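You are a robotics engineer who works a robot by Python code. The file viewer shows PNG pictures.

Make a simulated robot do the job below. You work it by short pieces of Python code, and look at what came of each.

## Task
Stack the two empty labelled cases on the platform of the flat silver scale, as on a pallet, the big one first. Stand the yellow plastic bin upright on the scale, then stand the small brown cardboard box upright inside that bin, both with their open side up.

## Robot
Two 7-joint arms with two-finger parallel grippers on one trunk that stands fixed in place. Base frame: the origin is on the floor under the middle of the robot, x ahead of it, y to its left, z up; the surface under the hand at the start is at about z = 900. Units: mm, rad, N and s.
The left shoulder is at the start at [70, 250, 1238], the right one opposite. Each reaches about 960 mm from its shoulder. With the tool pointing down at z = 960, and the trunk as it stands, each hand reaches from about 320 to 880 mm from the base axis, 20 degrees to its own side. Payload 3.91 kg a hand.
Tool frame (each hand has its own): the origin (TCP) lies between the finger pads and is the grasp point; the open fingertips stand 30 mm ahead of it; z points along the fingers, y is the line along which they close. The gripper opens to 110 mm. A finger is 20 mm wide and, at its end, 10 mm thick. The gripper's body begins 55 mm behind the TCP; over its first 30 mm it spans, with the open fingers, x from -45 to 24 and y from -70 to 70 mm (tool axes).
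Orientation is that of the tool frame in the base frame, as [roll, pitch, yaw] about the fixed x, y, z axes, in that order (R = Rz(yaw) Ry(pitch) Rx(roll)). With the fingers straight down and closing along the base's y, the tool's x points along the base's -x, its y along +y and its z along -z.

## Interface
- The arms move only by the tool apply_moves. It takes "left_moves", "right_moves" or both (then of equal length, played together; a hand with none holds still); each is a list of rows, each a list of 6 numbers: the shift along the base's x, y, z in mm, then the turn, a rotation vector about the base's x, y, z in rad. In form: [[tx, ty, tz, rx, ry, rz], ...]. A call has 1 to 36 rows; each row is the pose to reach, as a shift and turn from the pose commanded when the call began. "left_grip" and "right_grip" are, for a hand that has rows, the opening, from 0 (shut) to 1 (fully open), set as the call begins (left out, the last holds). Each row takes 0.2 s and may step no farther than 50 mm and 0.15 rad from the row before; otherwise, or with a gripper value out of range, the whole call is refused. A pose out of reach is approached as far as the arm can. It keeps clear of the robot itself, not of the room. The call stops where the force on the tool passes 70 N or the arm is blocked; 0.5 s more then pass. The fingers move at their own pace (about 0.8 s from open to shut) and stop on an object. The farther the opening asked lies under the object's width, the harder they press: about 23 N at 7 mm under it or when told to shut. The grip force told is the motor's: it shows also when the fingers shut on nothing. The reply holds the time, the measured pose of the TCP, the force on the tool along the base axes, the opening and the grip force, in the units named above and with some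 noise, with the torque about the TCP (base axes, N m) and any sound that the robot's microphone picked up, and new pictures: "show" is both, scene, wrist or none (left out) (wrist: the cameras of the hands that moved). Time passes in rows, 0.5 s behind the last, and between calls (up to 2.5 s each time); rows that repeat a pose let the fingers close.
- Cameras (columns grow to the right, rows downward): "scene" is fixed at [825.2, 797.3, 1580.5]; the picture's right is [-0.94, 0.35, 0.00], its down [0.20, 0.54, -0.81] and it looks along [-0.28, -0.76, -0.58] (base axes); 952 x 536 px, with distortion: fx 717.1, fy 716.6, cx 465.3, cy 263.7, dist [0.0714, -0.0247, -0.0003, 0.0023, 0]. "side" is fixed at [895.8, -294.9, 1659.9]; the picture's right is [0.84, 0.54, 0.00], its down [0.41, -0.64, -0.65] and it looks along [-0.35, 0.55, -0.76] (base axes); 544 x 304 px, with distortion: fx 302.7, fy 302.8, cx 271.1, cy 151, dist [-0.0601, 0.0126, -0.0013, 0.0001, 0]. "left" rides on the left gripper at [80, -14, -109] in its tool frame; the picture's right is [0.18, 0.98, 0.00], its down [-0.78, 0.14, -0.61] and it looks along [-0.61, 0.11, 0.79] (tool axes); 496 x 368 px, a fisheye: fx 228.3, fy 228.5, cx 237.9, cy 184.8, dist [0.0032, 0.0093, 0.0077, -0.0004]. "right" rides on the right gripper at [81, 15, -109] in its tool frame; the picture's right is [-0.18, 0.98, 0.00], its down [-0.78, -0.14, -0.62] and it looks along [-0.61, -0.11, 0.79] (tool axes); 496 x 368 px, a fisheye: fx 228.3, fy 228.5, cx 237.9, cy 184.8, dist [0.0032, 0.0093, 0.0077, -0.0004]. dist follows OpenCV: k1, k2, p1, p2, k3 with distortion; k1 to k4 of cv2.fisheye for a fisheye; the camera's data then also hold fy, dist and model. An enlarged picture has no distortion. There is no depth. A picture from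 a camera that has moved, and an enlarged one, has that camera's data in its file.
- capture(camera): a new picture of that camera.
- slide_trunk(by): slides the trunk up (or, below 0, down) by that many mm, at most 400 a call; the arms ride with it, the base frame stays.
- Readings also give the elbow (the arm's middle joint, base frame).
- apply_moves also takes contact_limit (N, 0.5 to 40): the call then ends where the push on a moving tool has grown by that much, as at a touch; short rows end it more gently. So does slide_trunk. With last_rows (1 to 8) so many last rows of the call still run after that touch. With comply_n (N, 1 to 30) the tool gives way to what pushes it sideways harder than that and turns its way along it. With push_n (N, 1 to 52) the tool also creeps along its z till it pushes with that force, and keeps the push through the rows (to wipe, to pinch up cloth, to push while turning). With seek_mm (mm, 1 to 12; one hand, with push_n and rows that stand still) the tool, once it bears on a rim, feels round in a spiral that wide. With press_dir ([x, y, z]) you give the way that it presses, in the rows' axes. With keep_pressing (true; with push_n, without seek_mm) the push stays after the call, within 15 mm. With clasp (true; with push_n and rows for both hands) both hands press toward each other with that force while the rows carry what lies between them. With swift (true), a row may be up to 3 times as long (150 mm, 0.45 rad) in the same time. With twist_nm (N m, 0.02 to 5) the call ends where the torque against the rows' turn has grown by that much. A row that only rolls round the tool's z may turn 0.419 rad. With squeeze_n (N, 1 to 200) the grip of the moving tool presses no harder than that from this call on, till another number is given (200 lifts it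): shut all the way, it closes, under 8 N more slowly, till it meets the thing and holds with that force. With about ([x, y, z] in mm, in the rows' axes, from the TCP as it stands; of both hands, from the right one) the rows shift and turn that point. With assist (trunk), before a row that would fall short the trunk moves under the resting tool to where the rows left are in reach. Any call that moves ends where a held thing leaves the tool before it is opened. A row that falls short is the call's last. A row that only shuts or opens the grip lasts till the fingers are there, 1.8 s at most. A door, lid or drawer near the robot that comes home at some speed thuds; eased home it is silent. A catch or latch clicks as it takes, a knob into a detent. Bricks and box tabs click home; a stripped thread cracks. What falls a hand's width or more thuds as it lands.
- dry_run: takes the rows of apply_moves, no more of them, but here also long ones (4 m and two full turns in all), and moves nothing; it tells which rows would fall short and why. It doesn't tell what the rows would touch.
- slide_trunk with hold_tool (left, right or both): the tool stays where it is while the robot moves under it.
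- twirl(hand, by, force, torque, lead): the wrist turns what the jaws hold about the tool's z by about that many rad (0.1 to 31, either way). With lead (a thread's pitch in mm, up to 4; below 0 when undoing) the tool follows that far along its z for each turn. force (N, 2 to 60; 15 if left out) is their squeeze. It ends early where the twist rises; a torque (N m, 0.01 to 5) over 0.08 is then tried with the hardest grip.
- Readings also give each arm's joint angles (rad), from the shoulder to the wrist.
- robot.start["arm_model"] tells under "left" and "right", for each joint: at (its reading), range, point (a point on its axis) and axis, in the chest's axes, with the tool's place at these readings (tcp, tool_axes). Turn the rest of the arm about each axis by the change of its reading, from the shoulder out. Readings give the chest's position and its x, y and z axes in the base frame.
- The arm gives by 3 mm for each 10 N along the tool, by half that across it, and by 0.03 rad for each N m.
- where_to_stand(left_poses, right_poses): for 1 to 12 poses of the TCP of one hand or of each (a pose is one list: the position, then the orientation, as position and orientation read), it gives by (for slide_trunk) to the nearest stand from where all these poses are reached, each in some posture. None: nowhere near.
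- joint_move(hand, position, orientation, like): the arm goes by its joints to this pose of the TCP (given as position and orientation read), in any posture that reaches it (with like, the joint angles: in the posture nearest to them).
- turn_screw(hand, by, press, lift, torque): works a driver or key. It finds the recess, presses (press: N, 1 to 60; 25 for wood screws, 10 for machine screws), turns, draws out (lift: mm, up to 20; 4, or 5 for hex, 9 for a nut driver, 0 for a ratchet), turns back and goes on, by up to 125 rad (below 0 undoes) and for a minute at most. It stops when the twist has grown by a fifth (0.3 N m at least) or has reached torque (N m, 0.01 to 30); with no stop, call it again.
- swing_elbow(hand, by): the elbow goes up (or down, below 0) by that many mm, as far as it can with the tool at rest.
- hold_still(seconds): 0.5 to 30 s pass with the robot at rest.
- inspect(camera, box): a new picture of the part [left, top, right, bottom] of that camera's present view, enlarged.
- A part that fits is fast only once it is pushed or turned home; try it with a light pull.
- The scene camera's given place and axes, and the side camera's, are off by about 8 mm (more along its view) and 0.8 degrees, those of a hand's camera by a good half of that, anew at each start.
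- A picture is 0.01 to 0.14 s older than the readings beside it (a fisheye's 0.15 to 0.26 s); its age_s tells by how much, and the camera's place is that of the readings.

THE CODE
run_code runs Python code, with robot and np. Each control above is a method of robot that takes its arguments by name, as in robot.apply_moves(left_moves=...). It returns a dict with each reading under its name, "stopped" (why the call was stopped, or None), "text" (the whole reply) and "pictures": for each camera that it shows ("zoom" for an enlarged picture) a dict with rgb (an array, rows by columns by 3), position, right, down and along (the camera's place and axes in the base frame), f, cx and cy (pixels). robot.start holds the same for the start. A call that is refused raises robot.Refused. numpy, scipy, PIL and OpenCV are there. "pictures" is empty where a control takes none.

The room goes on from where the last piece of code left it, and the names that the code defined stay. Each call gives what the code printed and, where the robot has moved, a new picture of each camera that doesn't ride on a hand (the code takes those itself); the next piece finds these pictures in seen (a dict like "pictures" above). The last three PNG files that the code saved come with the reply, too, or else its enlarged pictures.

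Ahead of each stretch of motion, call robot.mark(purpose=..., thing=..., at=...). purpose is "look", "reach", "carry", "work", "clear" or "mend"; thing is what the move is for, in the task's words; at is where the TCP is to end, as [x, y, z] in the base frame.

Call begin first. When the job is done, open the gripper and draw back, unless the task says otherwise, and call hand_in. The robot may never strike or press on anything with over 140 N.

Request:
begin()

```text
The code runs in /workdir/runs/start0.
time: 0.0
left_position: [492.5, 439.1, 1214.8]
left_orientation: [3.142, -0.001, -3.141]
left_force: [-1.4, 0.5, 0.9]
left_moment: [0.01, -0.01, 0.01]
left_grip_width: 110.1
left_gripper_force: 0.0
left_joint angles: [-0.328, 2.08, 0.454, 1.878, 2.051, -1.497, 0.49]
left_elbow: [151.6, 595.7, 1424.7]
right_position: [576.4, -40.7, 1264.3]
right_orientation: [-3.14, -0.003, 3.142]
right_force: [0.5, 0.2, 0.3]
right_moment: [0.02, -0.01, 0.02]
right_grip_width: 109.9
right_gripper_force: 0.1
right_joint angles: [1.868, 0.356, -1.41, 1.524, -1.297, 1.838, -1.913]
right_elbow: [435.4, -373.3, 1353.1]
trunk travel left (down, up): [-673.0, 267.0]
chest position: [3.8, 2.3, 1238.5]
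chest axes: [[1.0, 0.0, -0.0036], [0.0, 1.0, -0.0013], [0.0036, 0.0013, 1.0]]
at 0 s; pictures: scene, side
```

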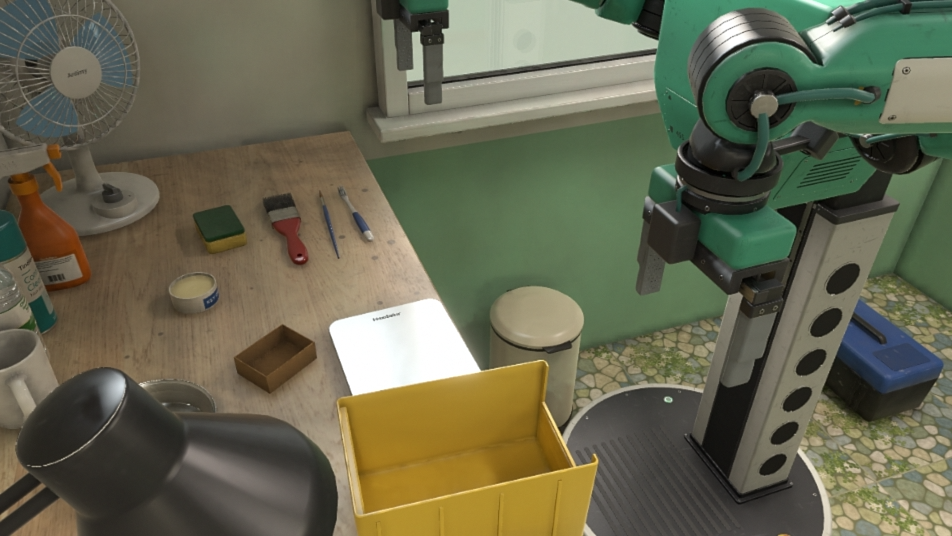

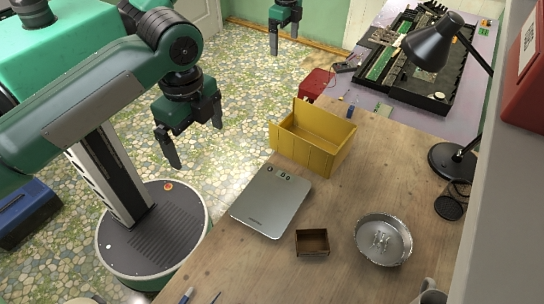

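```python
from PIL import Image
import cv2
print(robot.start.keys())
print(robot.start['arm_model'])
for k,v in robot.start['pictures'].items(): print(k,{a:b for a,b in v.items() if a!='rgb'})
z1=robot.inspect(camera='side',box=[215,85,375,265])
print({a:b for a,b in z1['pictures']['zoom'].items() if a!='rgb'}, z1['pictures']['zoom']['rgb'].shape)
Image.fromarray(z1['pictures']['zoom']['rgb']).save('z1.png')
cl=robot.capture(camera='left'); cr=robot.capture(camera='right')
for n,c in (('left',cl),('right',cr)):
    p=c['pictures'][n]; print({a:b for a,b in p.items() if a!='rgb'})
    Image.fromarray(p['rgb']).resize((992,736),Image.LANCZOS).save(n+'.png')
```

```text
dict_keys(['stopped', 'text', 'time', 'left_position', 'left_orientation', 'left_force', 'left_moment', 'left_grip_width', 'left_gripper_force', 'left_joint angles', 'left_elbow', 'right_position', 'right_orientation', 'right_force', 'right_moment', 'right_grip_width', 'right_gripper_force', 'right_joint angles', 'right_elbow', 'trunk travel left (down, up)', 'chest position', 'chest axes', 'pictures', 'arm_model'])
{'left': {'at': [-0.32812, 2.08043, 0.45448, 1.8785, 2.05059, -1.49837, 0.49009], 'range': [[-1.15192, 2.96706], [-0.40143, 2.56563], [-2.56563, 2.56563], [0.03491, 2.51327], [-2.86234, 2.86234], [-2.00713, 2.00713], [-3.00197, 3.00197]], 'point': [[65.5, 172.8, 0.8], [65.5, 248.4, 0.9], [84.2, 353.0, 56.5], [147.2, 593.0, 187.8], [260.4, 552.9, 189.1], [482.0, 435.0, 172.1], [482.4, 435.1, 117.1]], 'axis': [[0.0, -1.0, -0.0013], [0.9478, 0.0004, -0.3189], [-0.1555, -0.8723, -0.4635], [0.166, 0.4395, -0.8828], [-0.8809, 0.4684, 0.0676], [-0.4698, -0.8828, -0.0049], [-0.0066, -0.0021, 1.0]], 'slides': [False, False, False, False, False, False, False], 'tcp': [483.3, 435.4, -17.9], 'tool_axes': [[-1.0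, -0.0009, -0.0066], [-0.001, 1.0, 0.0021], [0.0066, 0.0021, -1.0]]}, 'right': {'at': [1.86785, 0.35552, -1.4104, 1.5242, -1.29748, 1.8387, -1.91323], 'range': [[-1.15192, 2.96706], [-0.40143, 2.56563], [-2.56563, 2.56563], [0.03491, 2.51327], [-2.86234, 2.86234], [-2.00713, 2.00713], [-3.00197, 3.00197]], 'point': [[65.5, -176.0, 0.3], [65.5, -251.6, 0.2], [173.0, -293.5, 33.5], [429.3, -372.5, 116.2], [485.1, -272.8, 153.3], [566.2, -44.4, 220.7], [566.5, -44.3, 165.7]], 'axis': [[0.0, -1.0, -0.0013], [0.2962, 0.0013, -0.9551], [0.8954, -0.3484, 0.2772], [-0.3454, -0.1509, 0.9262], [0.3222, 0.9079, 0.2681], [-0.9419, 0.3358, -0.0052], [0.0061, 0.0016, -1.0]], 'slides': [False, False, False, False, False, False, False], 'tcp': [567.3, -44.1, 30.7], 'tool_axes': [[-1.0, 0.0001, -0.0061], [0.0001, 1.0, 0.0016], [0.0061, 0.0016, -1.0]]}}
scene {'position': array([ 825.2,  797.3, 1580.5]), 'right': array([-0.9384,  0.3456,  0.    ]), 'down': array([ 0.2003,  0.5439, -0.8149]), 'along': array([-0.2816, -0.7647, -0.5796]), 'f': 717.1, 'cx': 465.3, 'cy': 263.7, 'fy': 716.6, 'dist': array([ 0.0714, -0.0247, -0.0003,  0.0023,  0.    ]), 'model': 'radial', 'age_s': 0.055}
right {'position': array([ 495.1,  -26. , 1374.1]), 'right': array([ 1.781e-01,  9.840e-01, -8.000e-04]), 'down': array([ 0.7762, -0.1399,  0.6147]), 'along': array([ 0.6048, -0.1102, -0.7888]), 'f': 228.3, 'cx': 237.9, 'cy': 184.8, 'fy': 228.5, 'dist': array([ 0.0032,  0.0093,  0.0077, -0.0004]), 'model': 'fisheye', 'age_s': 0.228}
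left {'position': array([ 411.8,  423.9, 1325.2]), 'right': array([-1.789e-01,  9.838e-01, -1.000e-04]), 'down': array([0.7759, 0.1411, 0.6148]), 'along': array([ 0.6049,  0.11  , -0.7887]), 'f': 228.3, 'cx': 237.9, 'cy': 184.8, 'fy': 228.5, 'dist': array([ 0.0032,  0.0093,  0.0077, -0.0004]), 'model': 'fisheye', 'age_s': 0.193}
side {'position': array([ 895.8, -294.9, 1659.9]), 'right': array([0.8437, 0.5369, 0.    ]), 'down': array([ 0.4063, -0.6384, -0.6537]), 'along': array([-0.351 ,  0.5515, -0.7568]), 'f': 302.7, 'cx': 271.1, 'cy': 151.0, 'fy': 302.8, 'dist': array([-0.0601,  0.0126, -0.0013,  0.0001,  0.    ]), 'model': 'radial', 'age_s': 0.041}
{'position': array([ 895.8, -294.9, 1659.9]), 'right': array([0.8437, 0.5369, 0.    ]), 'down': array([ 0.4063, -0.6384, -0.6537]), 'along': array([-0.351 ,  0.5515, -0.7568]), 'f': 509.8, 'cx': 230.9, 'cy': 111.8, 'age_s': 0.041} (307, 544, 3)
{'position': array([ 411.8,  423.9, 1325.2]), 'right': array([-1.789e-01,  9.838e-01, -1.000e-04]), 'down': array([0.7759, 0.1411, 0.6148]), 'along': array([ 0.6049,  0.11  , -0.7887]), 'f': 228.3, 'cx': 237.9, 'cy': 184.8, 'fy': 228.5, 'dist': array([ 0.0032,  0.0093,  0.0077, -0.0004]), 'model': 'fisheye', 'age_s': 0.193}
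{'position': array([ 495.1,  -26. , 1374.1]), 'right': array([ 1.781e-01,  9.840e-01, -8.000e-04]), 'down': array([ 0.7762, -0.1399,  0.6147]), 'along': array([ 0.6048, -0.1102, -0.7888]), 'f': 228.3, 'cx': 237.9, 'cy': 184.8, 'fy': 228.5, 'dist': array([ 0.0032,  0.0093,  0.0077, -0.0004]), 'model': 'fisheye', 'age_s': 0.228}
at 0 s; pictures: z1.png, left.png, right.png
```

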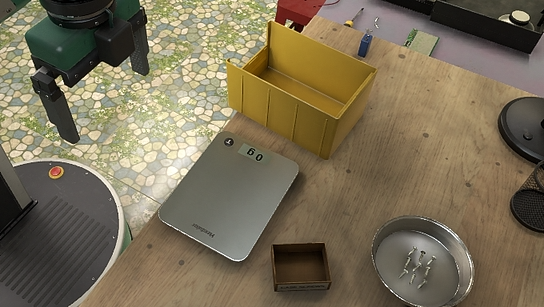

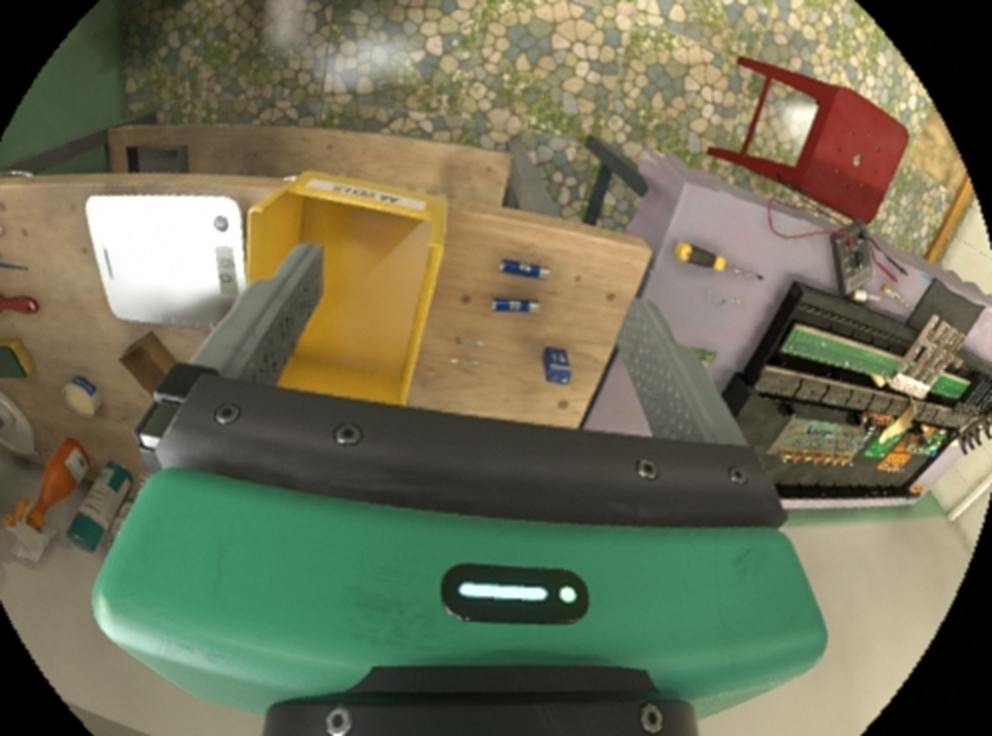

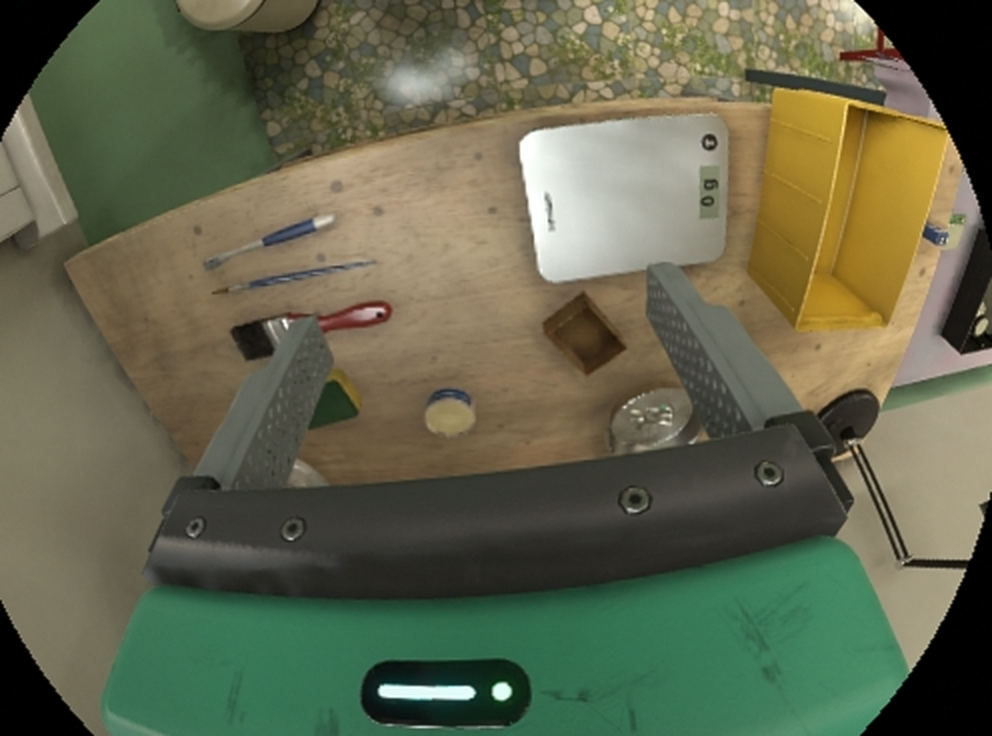

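```python
Z={}
def zoom(name,cam,box,scale=None):
    r=robot.inspect(camera=cam,box=box)
    p=r['pictures']['zoom']; Z[name]=p
    im=Image.fromarray(p['rgb'])
    if scale is None: scale = 1 if im.width>900 else 2
    p['s']=scale
    im.resize((im.width*scale,im.height*scale),Image.LANCZOS).save(name+'.png')
    print(name,p['rgb'].shape,{a:b for a,b in p.items() if a!='rgb'})
    return p
zoom('sc1','scene',[310,280,630,536])
zoom('sd1','side',[250,88,375,185])
zoom('sd2','side',[220,155,345,265])
```

```text
sc1 (537, 952, 3) {'position': array([ 825.2,  797.3, 1580.5]), 'right': array([-0.9384,  0.3456,  0.    ]), 'down': array([ 0.2003,  0.5439, -0.8149]), 'along': array([-0.2816, -0.7647, -0.5796]), 'f': 1516.7, 'cx': 466.6, 'cy': -34.4, 'age_s': 0.055, 's': 1}
sd1 (307, 544, 3) {'position': array([ 895.8, -294.9, 1659.9]), 'right': array([0.8437, 0.5369, 0.    ]), 'down': array([ 0.4063, -0.6384, -0.6537]), 'along': array([-0.351 ,  0.5515, -0.7568]), 'f': 951.4, 'cx': 140.5, 'cy': 199.4, 'age_s': 0.041, 's': 2}
sd2 (307, 544, 3) {'position': array([ 895.8, -294.9, 1659.9]), 'right': array([0.8437, 0.5369, 0.    ]), 'down': array([ 0.4063, -0.6384, -0.6537]), 'along': array([-0.351 ,  0.5515, -0.7568]), 'f': 834.2, 'cx': 240.1, 'cy': -11.2, 'age_s': 0.041, 's': 2}
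at 0 s; pictures: sc1.png, sd1.png, sd2.png
```

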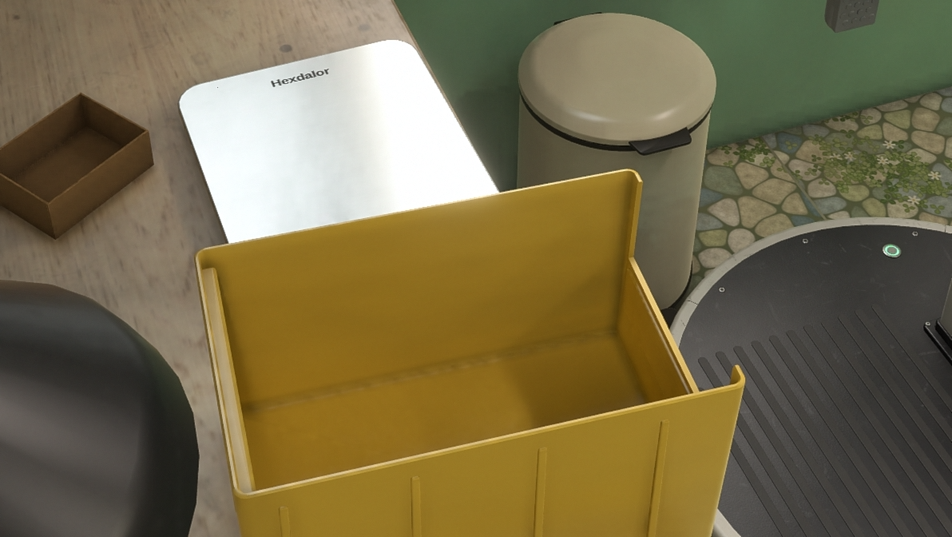

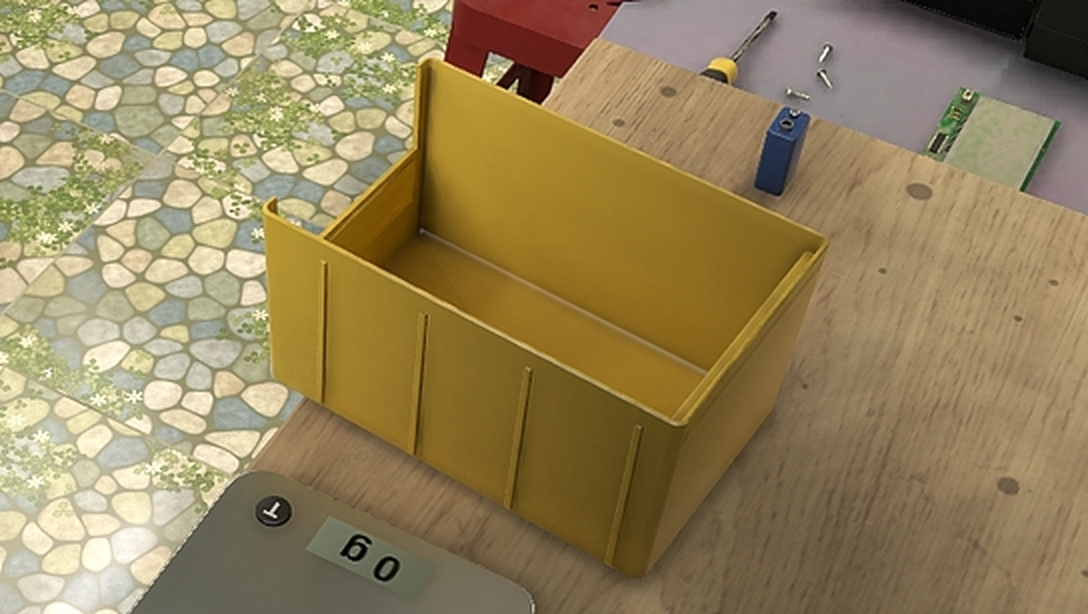

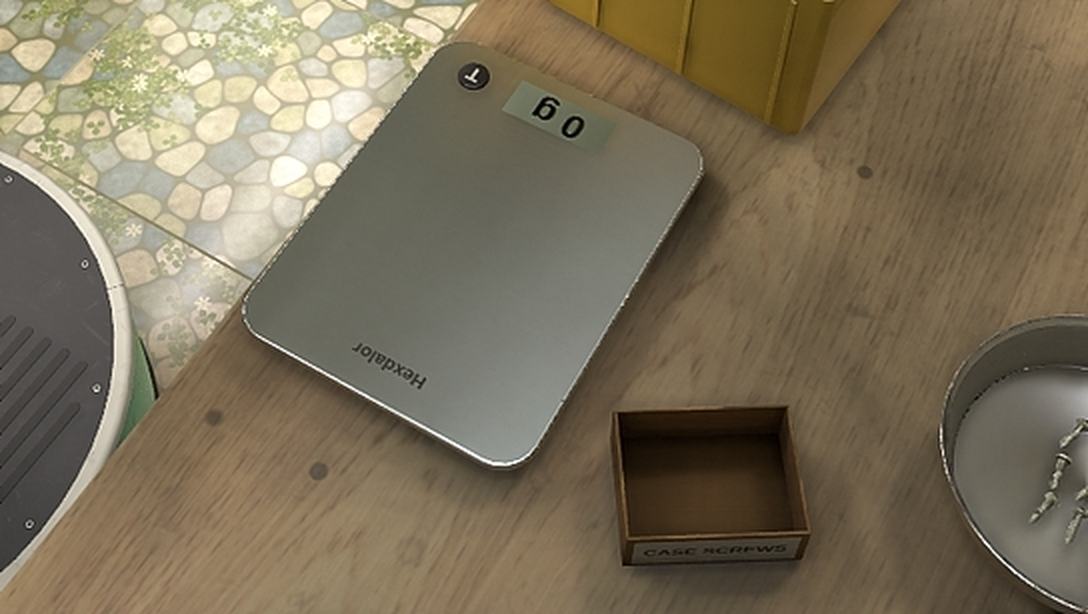

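```python
zoom('r1','right',[355,30,490,175])
zoom('r2','right',[245,45,380,195])
zoom('l1','left',[110,75,240,210])
```

```text
r1 (496, 496, 3) {'position': array([ 495.1,  -26. , 1374.1]), 'right': array([ 1.781e-01,  9.840e-01, -8.000e-04]), 'down': array([ 0.7762, -0.1399,  0.6147]), 'along': array([ 0.6048, -0.1102, -0.7888]), 'f': 236.5, 'cx': -11.3, 'cy': 506.9, 'age_s': 0.228, 's': 2}
r2 (496, 496, 3) {'position': array([ 495.1,  -26. , 1374.1]), 'right': array([ 1.781e-01,  9.840e-01, -8.000e-04]), 'down': array([ 0.7762, -0.1399,  0.6147]), 'along': array([ 0.6048, -0.1102, -0.7888]), 'f': 569.1, 'cx': 1.7, 'cy': 466.5, 'age_s': 0.228, 's': 2}
l1 (496, 496, 3) {'position': array([ 411.8,  423.9, 1325.2]), 'right': array([-1.789e-01,  9.838e-01, -1.000e-04]), 'down': array([0.7759, 0.1411, 0.6148]), 'along': array([ 0.6049,  0.11  , -0.7887]), 'f': 697.9, 'cx': 483.3, 'cy': 409.4, 'age_s': 0.193, 's': 2}
at 0 s; pictures: r1.png, r2.png, l1.png
```

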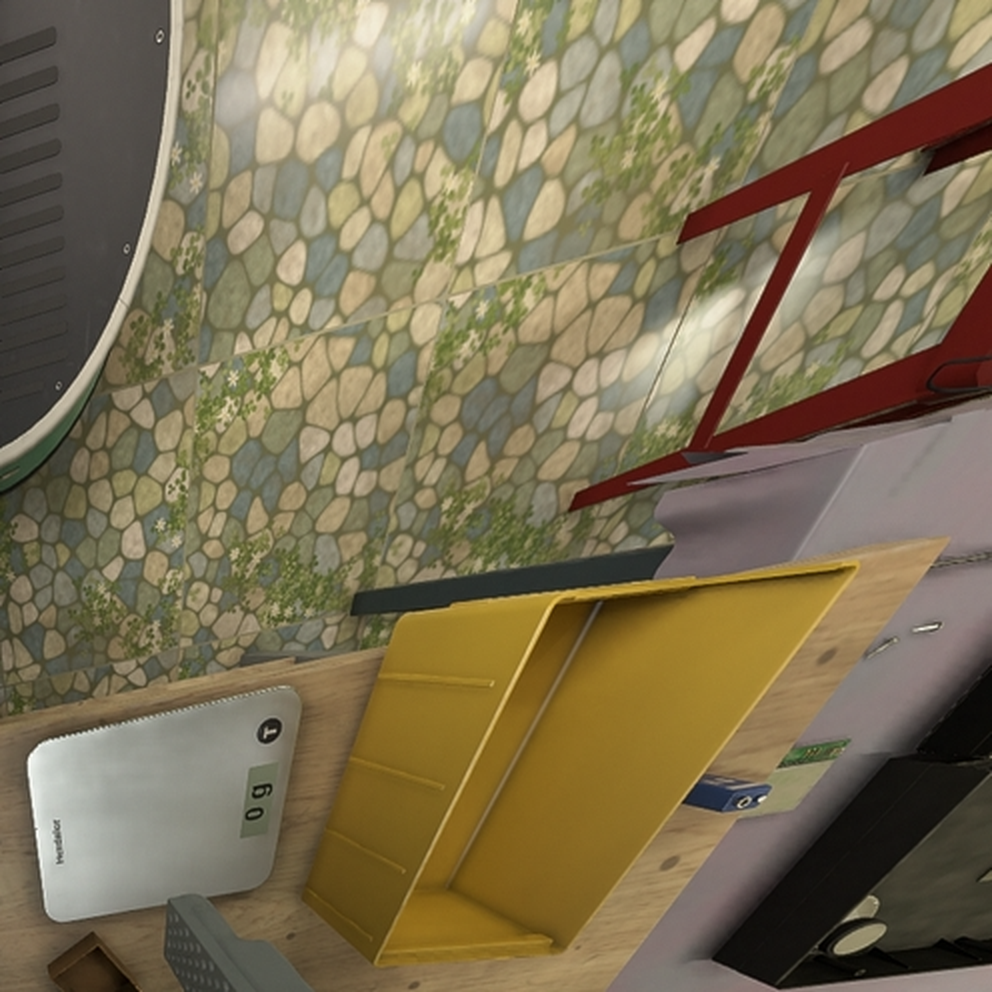

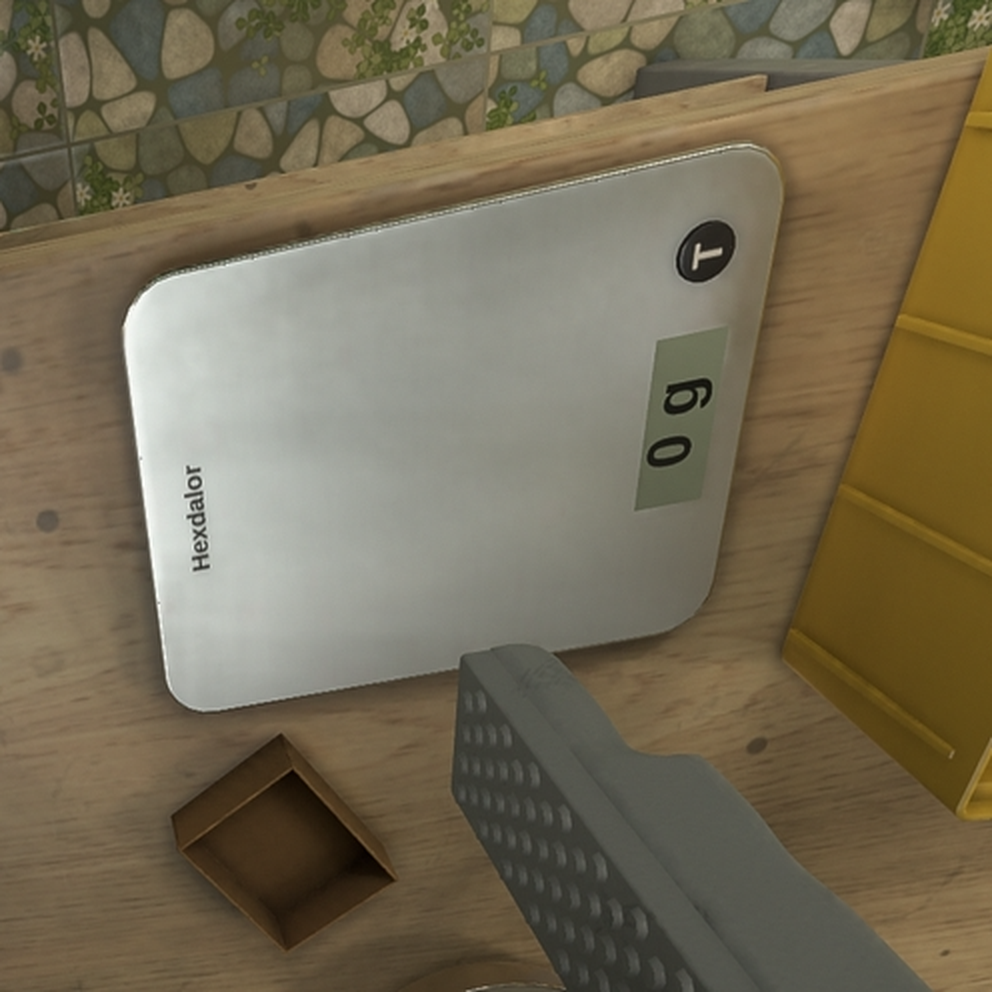

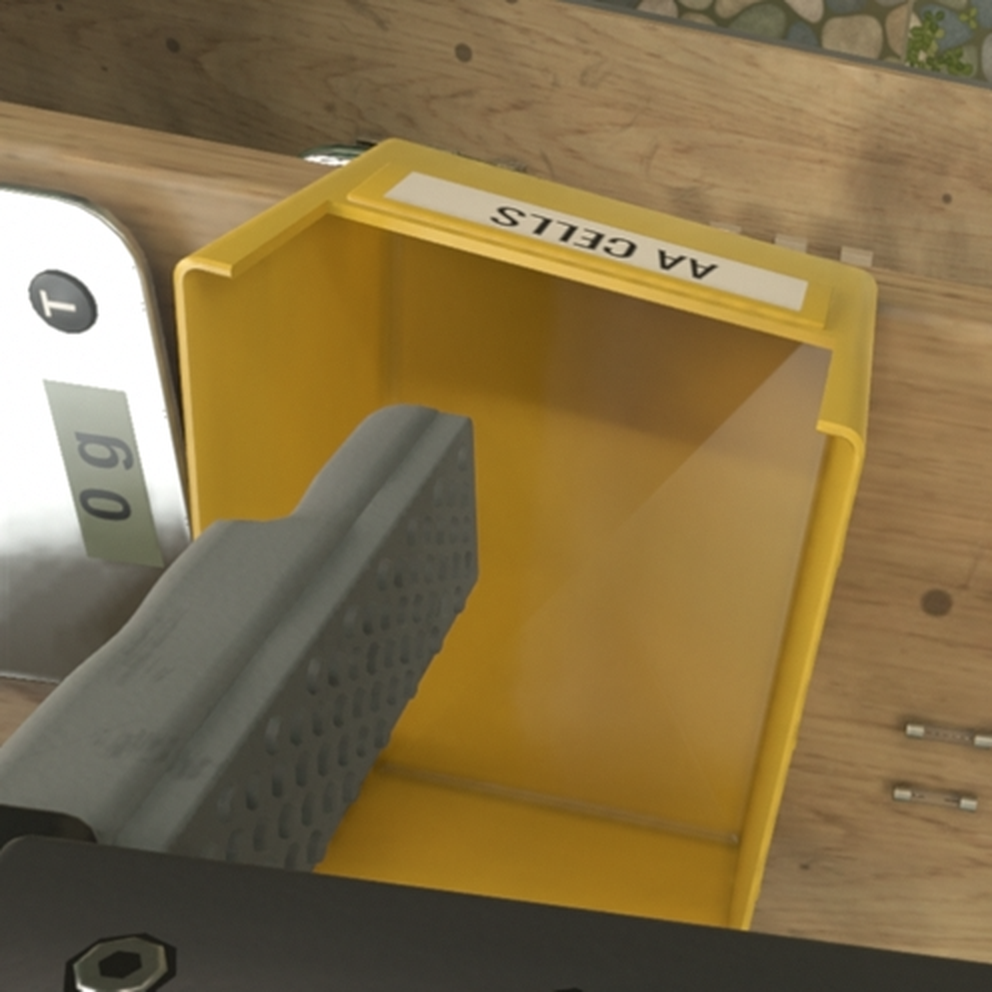

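```python
from scipy.optimize import least_squares
from scipy.spatial.transform import Rotation as Rot
camof={'sc1':'scene','sd1':'side','sd2':'side','r1':'right','r2':'right','l1':'left'}
obs={
'A':{'sc1':(640,168),'sd1':(261,208),'r1':(553,592),'l1':(174,257)},
'B':{'sc1':(194,251),'sd1':(681,429),'r1':(374,967)},
'C':{'sc1':(236,500),'sd1':(832,238)},
'D':{'sc1':(747,383),'sd1':(426,54),'r1':(861,562),'l1':(868,434)},
'k1':{'sd2':(213,417),'r2':(10,360)},
'k2':{'sd2':(318,470),'r2':(47,520),'sc1':(286,48)},
'k3':{'sd2':(865,172),'r2':(758,745)},
'T':{'sd2':(473,76),'sd1':(273,511),'r2':(706,251),'l1':(62,301)},
'd1':{'r2':(728,326),'sd2':(521,81),'l1':(127,391)},
'd2':{'r2':(657,340),'sd2':(501,109),'l1':(44,380)},
'd3':{'r2':(635,511),'sd2':(594,152),'l1':(88,557)},
'd4':{'r2':(701,501),'sd2':(614,123),'l1':(163,567)},
'b1':{'r2':(292,768),'sd2':(611,409),'sc1':(149,131)},
'b2':{'r2':(397,880),'sd2':(788,405),'sc1':(49,204)},
'b3':{'r2':(287,951),'sd2':(810,535)},
'b4':{'r2':(179,850),'sd2':(623,541),'sc1':(81,93)},
'b1b':{'r2':(281,733),'sc1':(154,163)},
'b4b':{'r2':(171,817),'sd2':(622,565)},
'H':{'r2':(201,570),'sd2':(423,384),'sc1':(272,84)},
'Bb':{'r2':(780,662),'sd2':(794,138),'sd1':(640,581)},
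'tc':{'sd1':(597,38),'r1':(949,537)},
'bat':{'sd1':(787,124),'r1':(744,802)},
}
corr={c:np.zeros(6) for c in ('scene','side','left','right')}
def camM(p,c=None):
    R=np.array([p['right'],p['down'],p['along']]); pos=np.array(p['position'],float)
    if c is not None:
        pos=pos+R.T@c[:3]; R=Rot.from_rotvec(c[3:]).as_matrix()@R
    return pos,R
def proj(name,X,cc=None):
    cc=cc or corr
    p=Z[name]; pos,R=camM(p,cc[camof[name]])
    q=(np.atleast_2d(X)-pos)@R.T
    uv=np.c_[q[:,0]/q[:,2]*p['f']+p['cx'],q[:,1]/q[:,2]*p['f']+p['cy']]
    return (uv+0.5)*p['s']-0.5
def ray(name,uv,cc=None):
    cc=cc or corr
    p=Z[name]; pos,R=camM(p,cc[camof[name]])
    u,v=(np.array(uv)+0.5)/p['s']-0.5
    d=R.T@np.array([(u-p['cx'])/p['f'],(v-p['cy'])/p['f'],1]); return pos,d/np.linalg.norm(d)
def onz(name,uv,z):
    o,d=ray(name,uv); return o+d*(z-o[2])/d[2]
def tri(o):
    A=np.zeros((3,3));b=np.zeros(3)
    for n,uv in o.items():
        p,d=ray(n,uv);M=np.eye(3)-np.outer(d,d);A+=M;b+=M@p
    return np.linalg.solve(A,b)
np.set_printoptions(precision=1,suppress=True)
X0={k:tri(o) for k,o in obs.items()}
cams=list(corr)
def BA(obs):
    keys=list(obs)
    def res(x):
        cc={c:x[i*6:i*6+6] for i,c in enumerate(cams)}
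        r=[]
        for c in cams:
            s=1 if c in('scene','side') else 0.55
            r+=list(cc[c][:3]/(np.array([5,5,8])*s))+list(cc[c][3:]/(0.009*s))
        P={k:x[24+3*j:27+3*j] for j,k in enumerate(keys)}
        for k in keys:
            for n,uv in obs[k].items(): r+=list((proj(n,P[k],cc)[0]-uv)/1.5)
        for grp in (['k1','k2','k3','tc','b1b','b4b'],['A','B','C','D'],['d1','d2','d3','d4','H'],['b1','b2','b3','b4']):
            zz=np.array([P[k][2] for k in grp]); r+=list((zz-zz.mean())/0.7)
        return np.array(r)
    x0=np.r_[np.zeros(24),np.concatenate([tri(obs[k]) for k in keys])]
    s=least_squares(res,x0,loss='soft_l1',x_scale='jac')
    cc={c:s.x[i*6:i*6+6] for i,c in enumerate(cams)}
    P={k:s.x[24+3*j:27+3*j] for j,k in enumerate(keys)}
    return cc,P
cc,P=BA(obs)
for c in cams: print(c,cc[c][:3],np.degrees(cc[c][3:]))
for k in obs: print(k,X0[k],P[k],{n:(proj(n,P[k],cc)[0]-uv).round(1).tolist() for n,uv in obs[k].items()})
corr=cc
```

```text
scene [ 5.3  0.  -3.5] [ 0.  -0.1  0.4]
side [ 1.  -3.5 -6.7] [-0.3 -0.5 -0.5]
left [-1.3  1.5 -0.4] [0.8 0.1 0. ]
right [-0.1 -1.9  7.8] [-0.3  0.2  0.3]
A [ 528.3  274.9 1026.6] [ 529.9  277.4 1029.6] {'sc1': [-4.2, 0.2], 'sd1': [-1.5, 0.5], 'r1': [2.8, 3.8], 'l1': [0.2, -0.7]}
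B [ 762.8  253.8 1031.5] [ 762.1  257.1 1029.1] {'sc1': [0.2, -0.4], 'sd1': [0.3, -1.3], 'r1': [-1.3, 0.5]}
C [ 774.5  394.5 1024. ] [ 774.9  404.9 1029.7] {'sc1': [0.3, 0.1], 'sd1': [0.2, 0.5]}
D [ 541.3  420.3 1028.6] [ 542.6  423.2 1029.6] {'sc1': [0.9, -0.0], 'sd1': [1.1, 2.4], 'r1': [0.1, -1.0], 'l1': [-0.3, 0.4]}
k1 [585.9 -45.5 895.5] [585.7 -43.3 904.3] {'sd2': [-0.6, -0.1], 'r2': [0.3, 0.3]}
k2 [649.1 -42.4 903.6] [645.9 -38.8 904.4] {'sd2': [-0.8, 0.3], 'r2': [0.6, 0.7], 'sc1': [0.7, 0.1]}
k3 [797.8 255.1 913.6] [801.2 262.3 904.4] {'sd2': [-0.2, -0.2], 'r2': [0.0, 0.3]}
T [587.2 190.  917. ] [590.2 192.2 924.1] {'sd2': [-0.3, -0.5], 'sd1': [-0.6, -0.6], 'r2': [-0.6, 0.3], 'l1': [0.4, 0.2]}
d1 [612.5 204.3 918.2] [615.1 204.6 923.1] {'r2': [-0.1, -0.4], 'sd2': [1.0, -0.7], 'l1': [-0.5, 0.2]}
d2 [613.2 180.9 918.2] [615.7 181.3 923.3] {'r2': [0.4, 0.5], 'sd2': [0.3, -0.1], 'l1': [-0.3, -0.5]}
d3 [672.3 182.1 920. ] [674.6 182.3 923.9] {'r2': [-0.1, -1.3], 'sd2': [1.1, 1.1], 'l1': [0.0, 0.1]}
d4 [671.9 205.3 920.5] [674.2 205.5 924. ] {'r2': [-1.3, -3.4], 'sd2': [1.1, 0.1], 'l1': [0.4, 0.6]}
b1 [760.1  47.  936. ] [757.4  49.8 933.8] {'r2': [0.6, -3.0], 'sd2': [1.1, 1.8], 'sc1': [-0.1, -0.8]}
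b2 [828.8  93.5 937. ] [826.8  96.1 933.6] {'r2': [0.7, -0.0], 'sd2': [-1.5, 0.6], 'sc1': [-0.9, 0.6]}
b3 [861.4  41.7 937.2] [862.4  44.5 932.8] {'r2': [-0.5, 2.1], 'sd2': [-0.5, -1.1]}
b4 [795.4  -5.3 935.4] [792.6  -2.6 933.3] {'r2': [-1.4, -0.5], 'sd2': [1.5, -0.8], 'sc1': [0.1, -0.4]}
b1b [762.2  52.5 910.8] [757.4  50.  904.7] {'r2': [-0.4, 0.0], 'sc1': [0.2, 1.0]}
b4b [793.6  -5.  907.8] [793.2  -2.3 904.5] {'r2': [0.5, -0.1], 'sd2': [-0.2, 0.4]}
H [672.6  15.2 922.7] [669.7  18.5 923.1] {'r2': [0.3, 0.6], 'sd2': [-0.7, -0.3], 'sc1': [0.0, -0.4]}
Bb [756.  251.5 913.7] [759.1 261.2 906.9] {'r2': [-0.0, -0.0], 'sd2': [0.6, -0.4], 'sd1': [-0.5, 0.3]}
tc [555.8 602.9 928.4] [555.8 638.1 904.4] {'sd1': [-0.4, -0.4], 'r1': [0.0, 0.4]}
bat [698.5 538.4 972.1] [704.  564.6 953.3] {'sd1': [0.1, -0.3], 'r1': [-0.3, -0.1]}
at 0 s; pictures: none, as the robot has not moved
```

```python
zs=923.5
for n,pts in {'r2':[(175,275),(730,146),(785,205),(712,595),(675,628),(215,713),(166,680),(123,335)],'sd2':[(440,47),(249,296),(255,336),(480,463),(530,455),(700,178),(692,143),(478,44)]}.items():
    for uv in pts: print(n,uv,onz(n,uv,zs))
print('T edge',onz('r2',(676,255),zs),onz('r2',(736,248),zs))
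zoom('r3','right',[335,52,375,92]); 
zoom('sd3','side',[255,155,305,188])
zoom('sc2','scene',[325,385,445,470])
```

```text
r2 (175, 275) [566.   17.  923.5]
r2 (730, 146) [561.2 194.5 923.5]
r2 (785, 205) [581.2 215.5 923.5]
r2 (712, 595) [714.9 217.6 923.5]
r2 (675, 628) [726.8 205.6 923.5]
r2 (215, 713) [732.4  19.6 923.5]
r2 (166, 680) [713.6   0.4 923.5]
r2 (123, 335) [581.1  -2.5 923.5]
sd2 (440, 47) [563.1 200.1 923.5]
sd2 (249, 296) [568.4  12.7 923.5]
sd2 (255, 336) [584.7  -3.9 923.5]
sd2 (480, 463) [715.3  -1.7 923.5]
sd2 (530, 455) [733.3  14.2 923.5]
sd2 (700, 178) [730.2 197.9 923.5]
sd2 (692, 143) [716.1 216.2 923.5]
sd2 (478, 44) [580.4 213.5 923.5]
T edge [589.7 182.9 923.5] [591.1 202.3 923.5]
r3 (496, 496, 3) {'position': array([ 495.1,  -26. , 1374.1]), 'right': array([ 0.2,  1. , -0. ]), 'down': array([ 0.8, -0.1,  0.6]), 'along': array([ 0.6, -0.1, -0.8]), 'f': 1643.6, 'cx': -790.5, 'cy': 1247.6, 'age_s': 0.228, 's': 2}
sd3 (307, 544, 3) {'position': array([ 895.8, -294.9, 1659.9]), 'right': array([0.8, 0.5, 0. ]), 'down': array([ 0.4, -0.6, -0.7]), 'along': array([-0.4,  0.6, -0.8]), 'f': 2812.2, 'cx': 189.3, 'cy': -37.6, 'age_s': 0.041, 's': 2}
sc2 (537, 952, 3) {'position': array([ 825.2,  797.3, 1580.5]), 'right': array([-0.9,  0.3,  0. ]), 'down': array([ 0.2,  0.5, -0.8]), 'along': array([-0.3, -0.8, -0.6]), 'f': 4558.8, 'cx': 985.1, 'cy': -769.0, 'age_s': 0.055, 's': 1}
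at 0 s; pictures: r3.png, sd3.png, sc2.png
```

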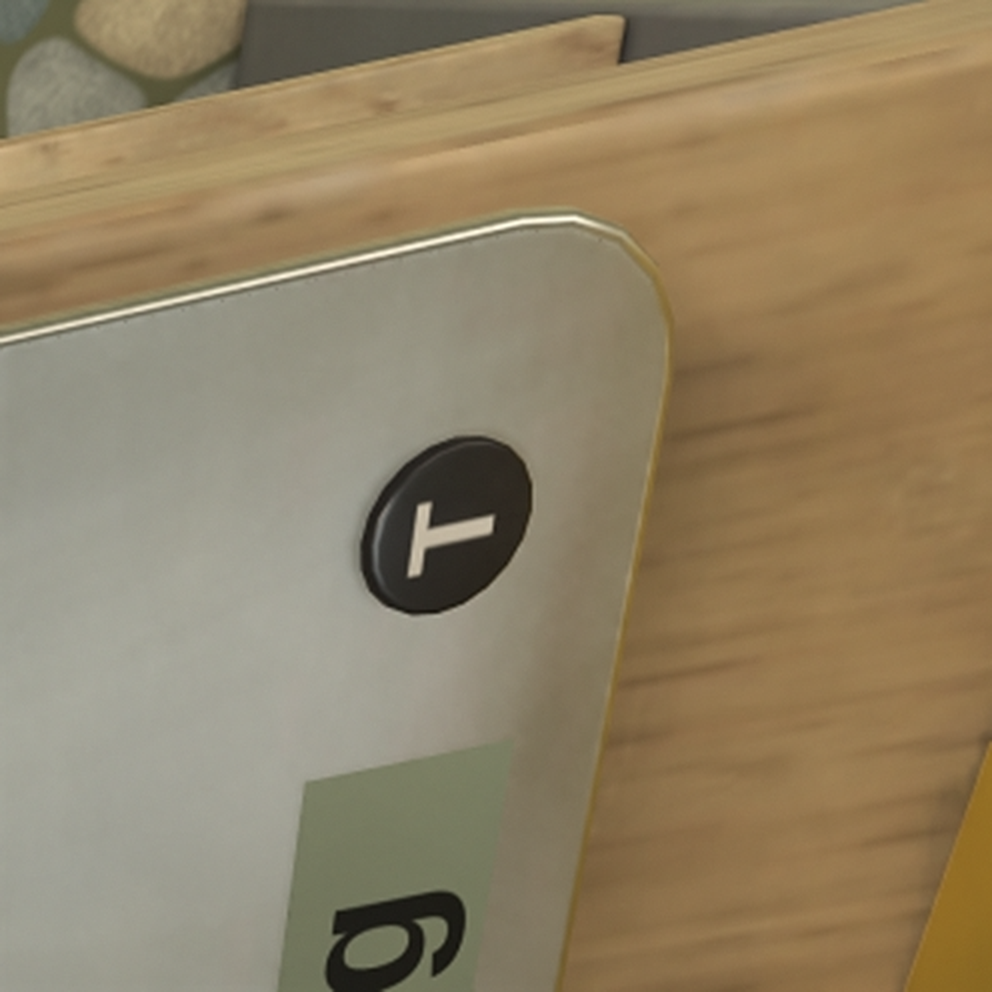

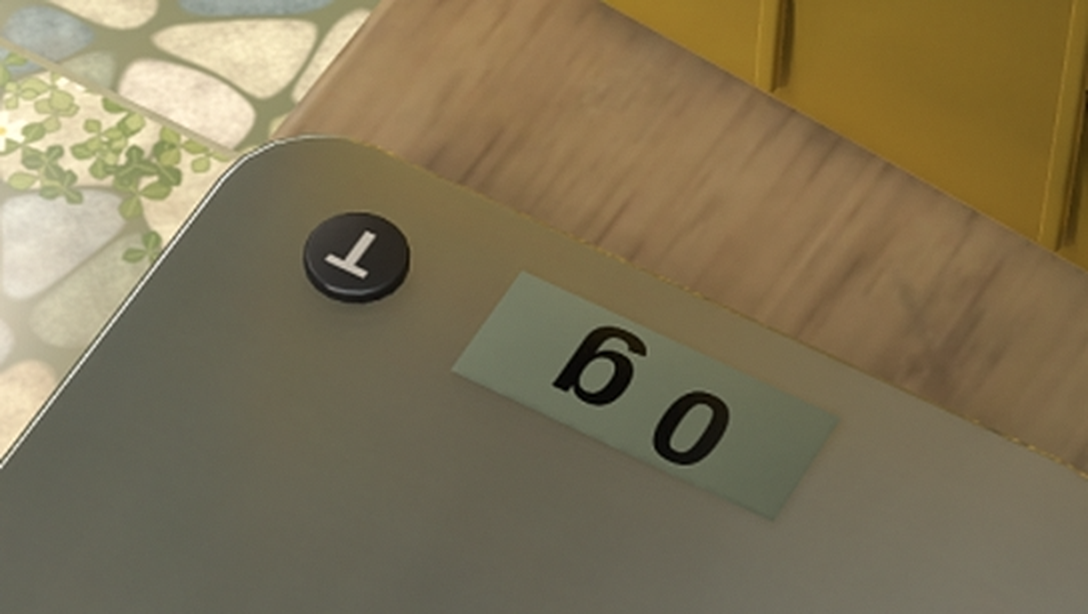

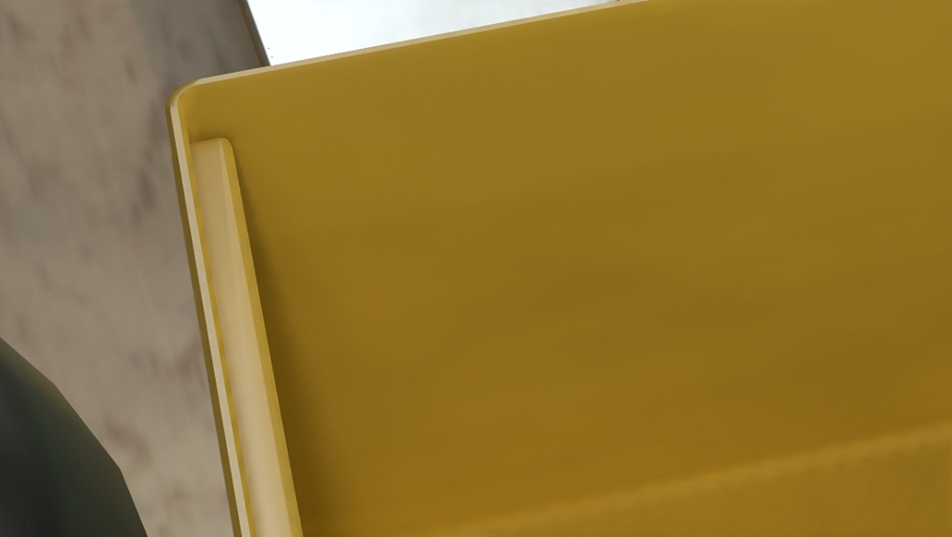

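```python
zoom('sd4','side',[380,0,544,120]); zoom('sd5','side',[120,20,260,180]); zoom('sc3','scene',[600,90,900,400])
camof.update(sd4='side',sd5='side',sc3='scene')
print('left cam in sc3',proj('sc3',[411.8,423.9,1325.2]),'tcp',proj('sc3',[492.5,439.1,1214.8]),'tips',proj('sc3',[[492.5,494.1,1184.8],[492.5,384.1,1184.8]]))
print('right cam in sd5',proj('sd5',[495.1,-26,1374.1]),'tips',proj('sd5',[[576.4,-95.7,1234.3],[576.4,14.3,1234.3]]))
```

```text
sd4 (307, 544, 3) {'position': array([ 895.8, -294.9, 1659.9]), 'right': array([0.8, 0.5, 0. ]), 'down': array([ 0.4, -0.6, -0.7]), 'along': array([-0.4,  0.6, -0.8]), 'f': 729.1, 'cx': -159.5, 'cy': 382.2, 'age_s': 0.041, 's': 2}
sd5 (307, 544, 3) {'position': array([ 895.8, -294.9, 1659.9]), 'right': array([0.8, 0.5, 0. ]), 'down': array([ 0.4, -0.6, -0.7]), 'along': array([-0.4,  0.6, -0.8]), 'f': 568.6, 'cx': 427.7, 'cy': 251.6, 'age_s': 0.041, 's': 2}
sc3 (537, 952, 3) {'position': array([ 825.2,  797.3, 1580.5]), 'right': array([-0.9,  0.3,  0. ]), 'down': array([ 0.2,  0.5, -0.8]), 'along': array([-0.3, -0.8, -0.6]), 'f': 1249.1, 'cx': 113.2, 'cy': 300.4, 'age_s': 0.055, 's': 1}
left cam in sc3 [[683.6 128.4]] tcp [[502.  380.9]] tips [[560.9 506.3]
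 [429.  362.6]]
right cam in sd5 [[410.9 193.2]] tips [[508.6 564.4]
 [651.5 427.3]]
at 0 s; pictures: sd4.png, sd5.png, sc3.png
```

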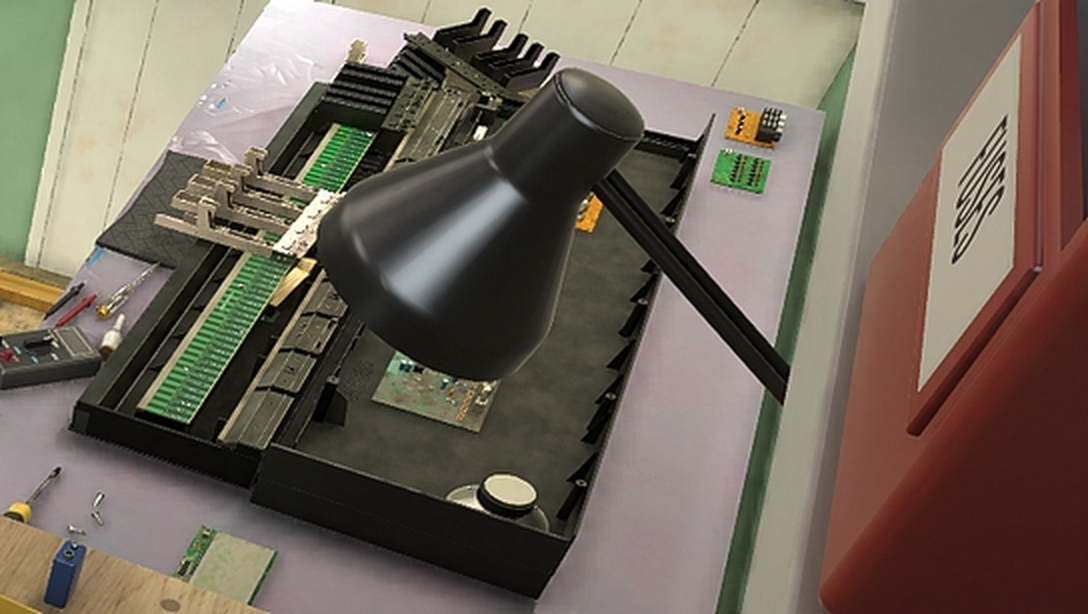

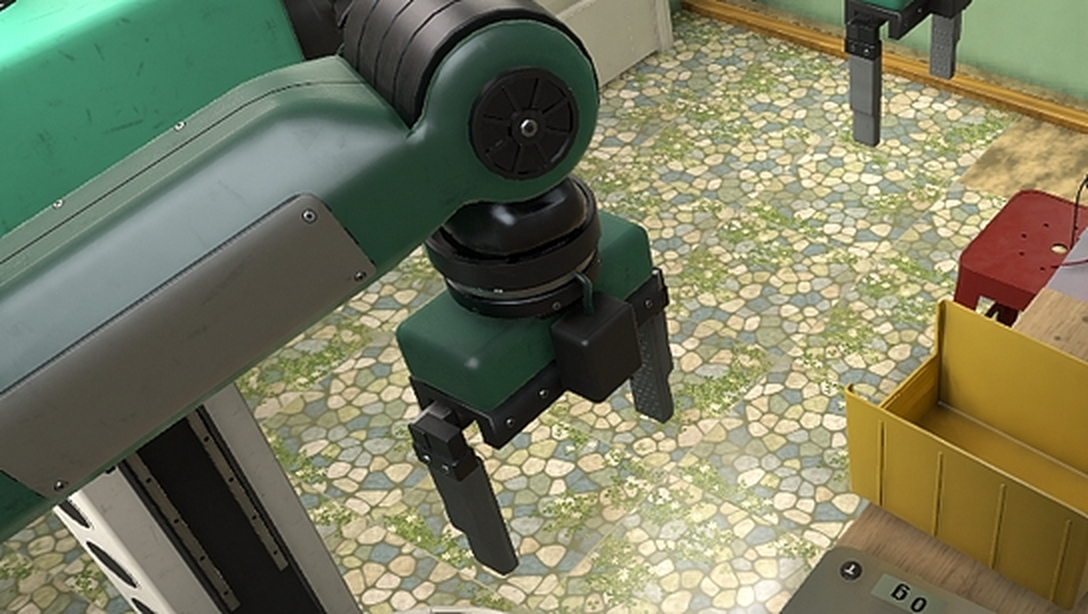

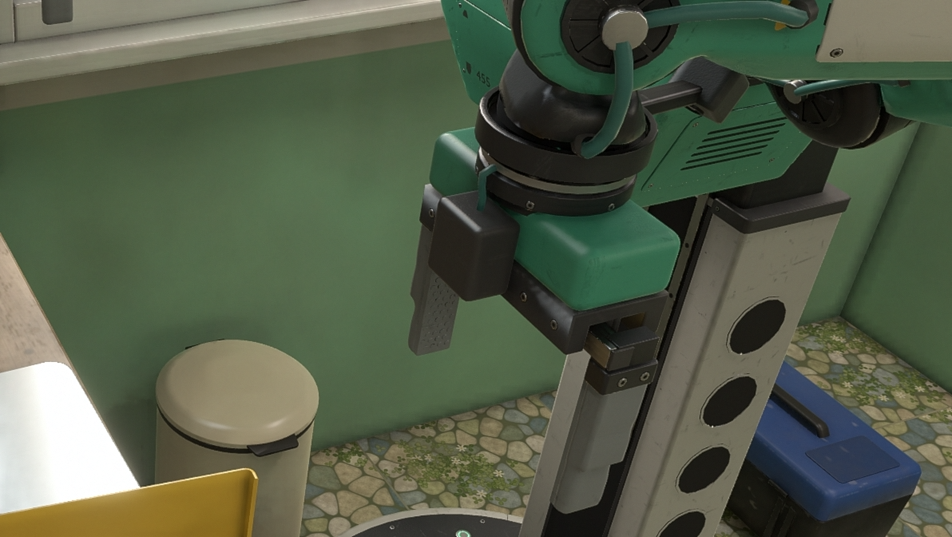

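```python
def full(name,p,cam):
    # undistorted pseudo view for full pictures
    Z[name]=dict(p); Z[name]['s']=1; camof[name]=cam
def und(name,uv):
    p=Z[name]; K=np.array([[p['f'],0,p['cx']],[0,p['fy'],p['cy']],[0,0,1]])
    a=np.array([[uv]],float)
    q=(cv2.fisheye.undistortPoints(a,K,np.array(p['dist'])) if p['model']=='fisheye' else cv2.undistortPoints(a,K,np.array(p['dist'])))[0,0]
    return (q[0]*p['f']+p['cx'],q[1]*p['f']+p['cy'])
full('S',robot.start['pictures']['scene'],'scene'); full('D',robot.start['pictures']['side'],'side')
print('lamp cap',tri({'S':und('S',(72,417)),'sd4':(600,100)}))
print('lamp neck',tri({'S':und('S',(125,465)),'sd4':(540,180)}))
print('lamp mouth',tri({'S':und('S',(230,520)),'sd4':(425,290)}))
print('lamp mouth near',tri({'S':und('S',(337,500)),'sd4':(318,245)}))
print('bowl',onz('D',und('D',(384,237)),945), onz('D',und('D',(354,232)),945))
def rows_to(p0,p1,rv):
    return [list(np.array(p1)-p0)+list(rv)]
L0=np.array(robot.start['left_position']);R0=np.array(robot.start['right_position'])
yb=np.radians(-4.8)
r=robot.dry_run(left_moves=[list(np.array(p)-L0)+[0,0,a] for p,a in (([665,412,1085],yb),([665,412,1005],yb),([665,412,1055],yb),([655,164,1055],0.02),([655,164,1024],0.02))])
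print(r['text'])
r=robot.dry_run(right_moves=[list(np.array(p)-R0)+[0,0,a] for p,a in (([810,47,1040],-0.98),([810,47,944],-0.98),([800,-60,1120],-1.3),([647,90,1120],-1.55),([647,90,966],-1.55))])
print(r['text'])
```

```text
lamp cap [ 903.2  541.7 1347. ]
lamp neck [ 893.2  537.2 1305.8]
lamp mouth [ 860.2  531.3 1237.4]
lamp mouth near [ 800.5  541.6 1241. ]
bowl [966.1 144.5 945. ] [894.3 117.4 945. ]
left hand would fall short: row 4, 5 (row 4: joint 1, 2 at its end (1 is at the shoulder); short by 63.0 mm and 0.017 rad; another posture of the arm reaches the last pose; with assist the robot looks for a place from which the rows are in reach)
right hand would fall short: row 1, 2, 3 (row 1: joint 4 at its end (1 is at the shoulder); short by 34.0 mm and 0.105 rad; another posture of the arm reaches the last pose; with assist the robot looks for a place from which the rows are in reach)
at 0 s; pictures: scene, side
```

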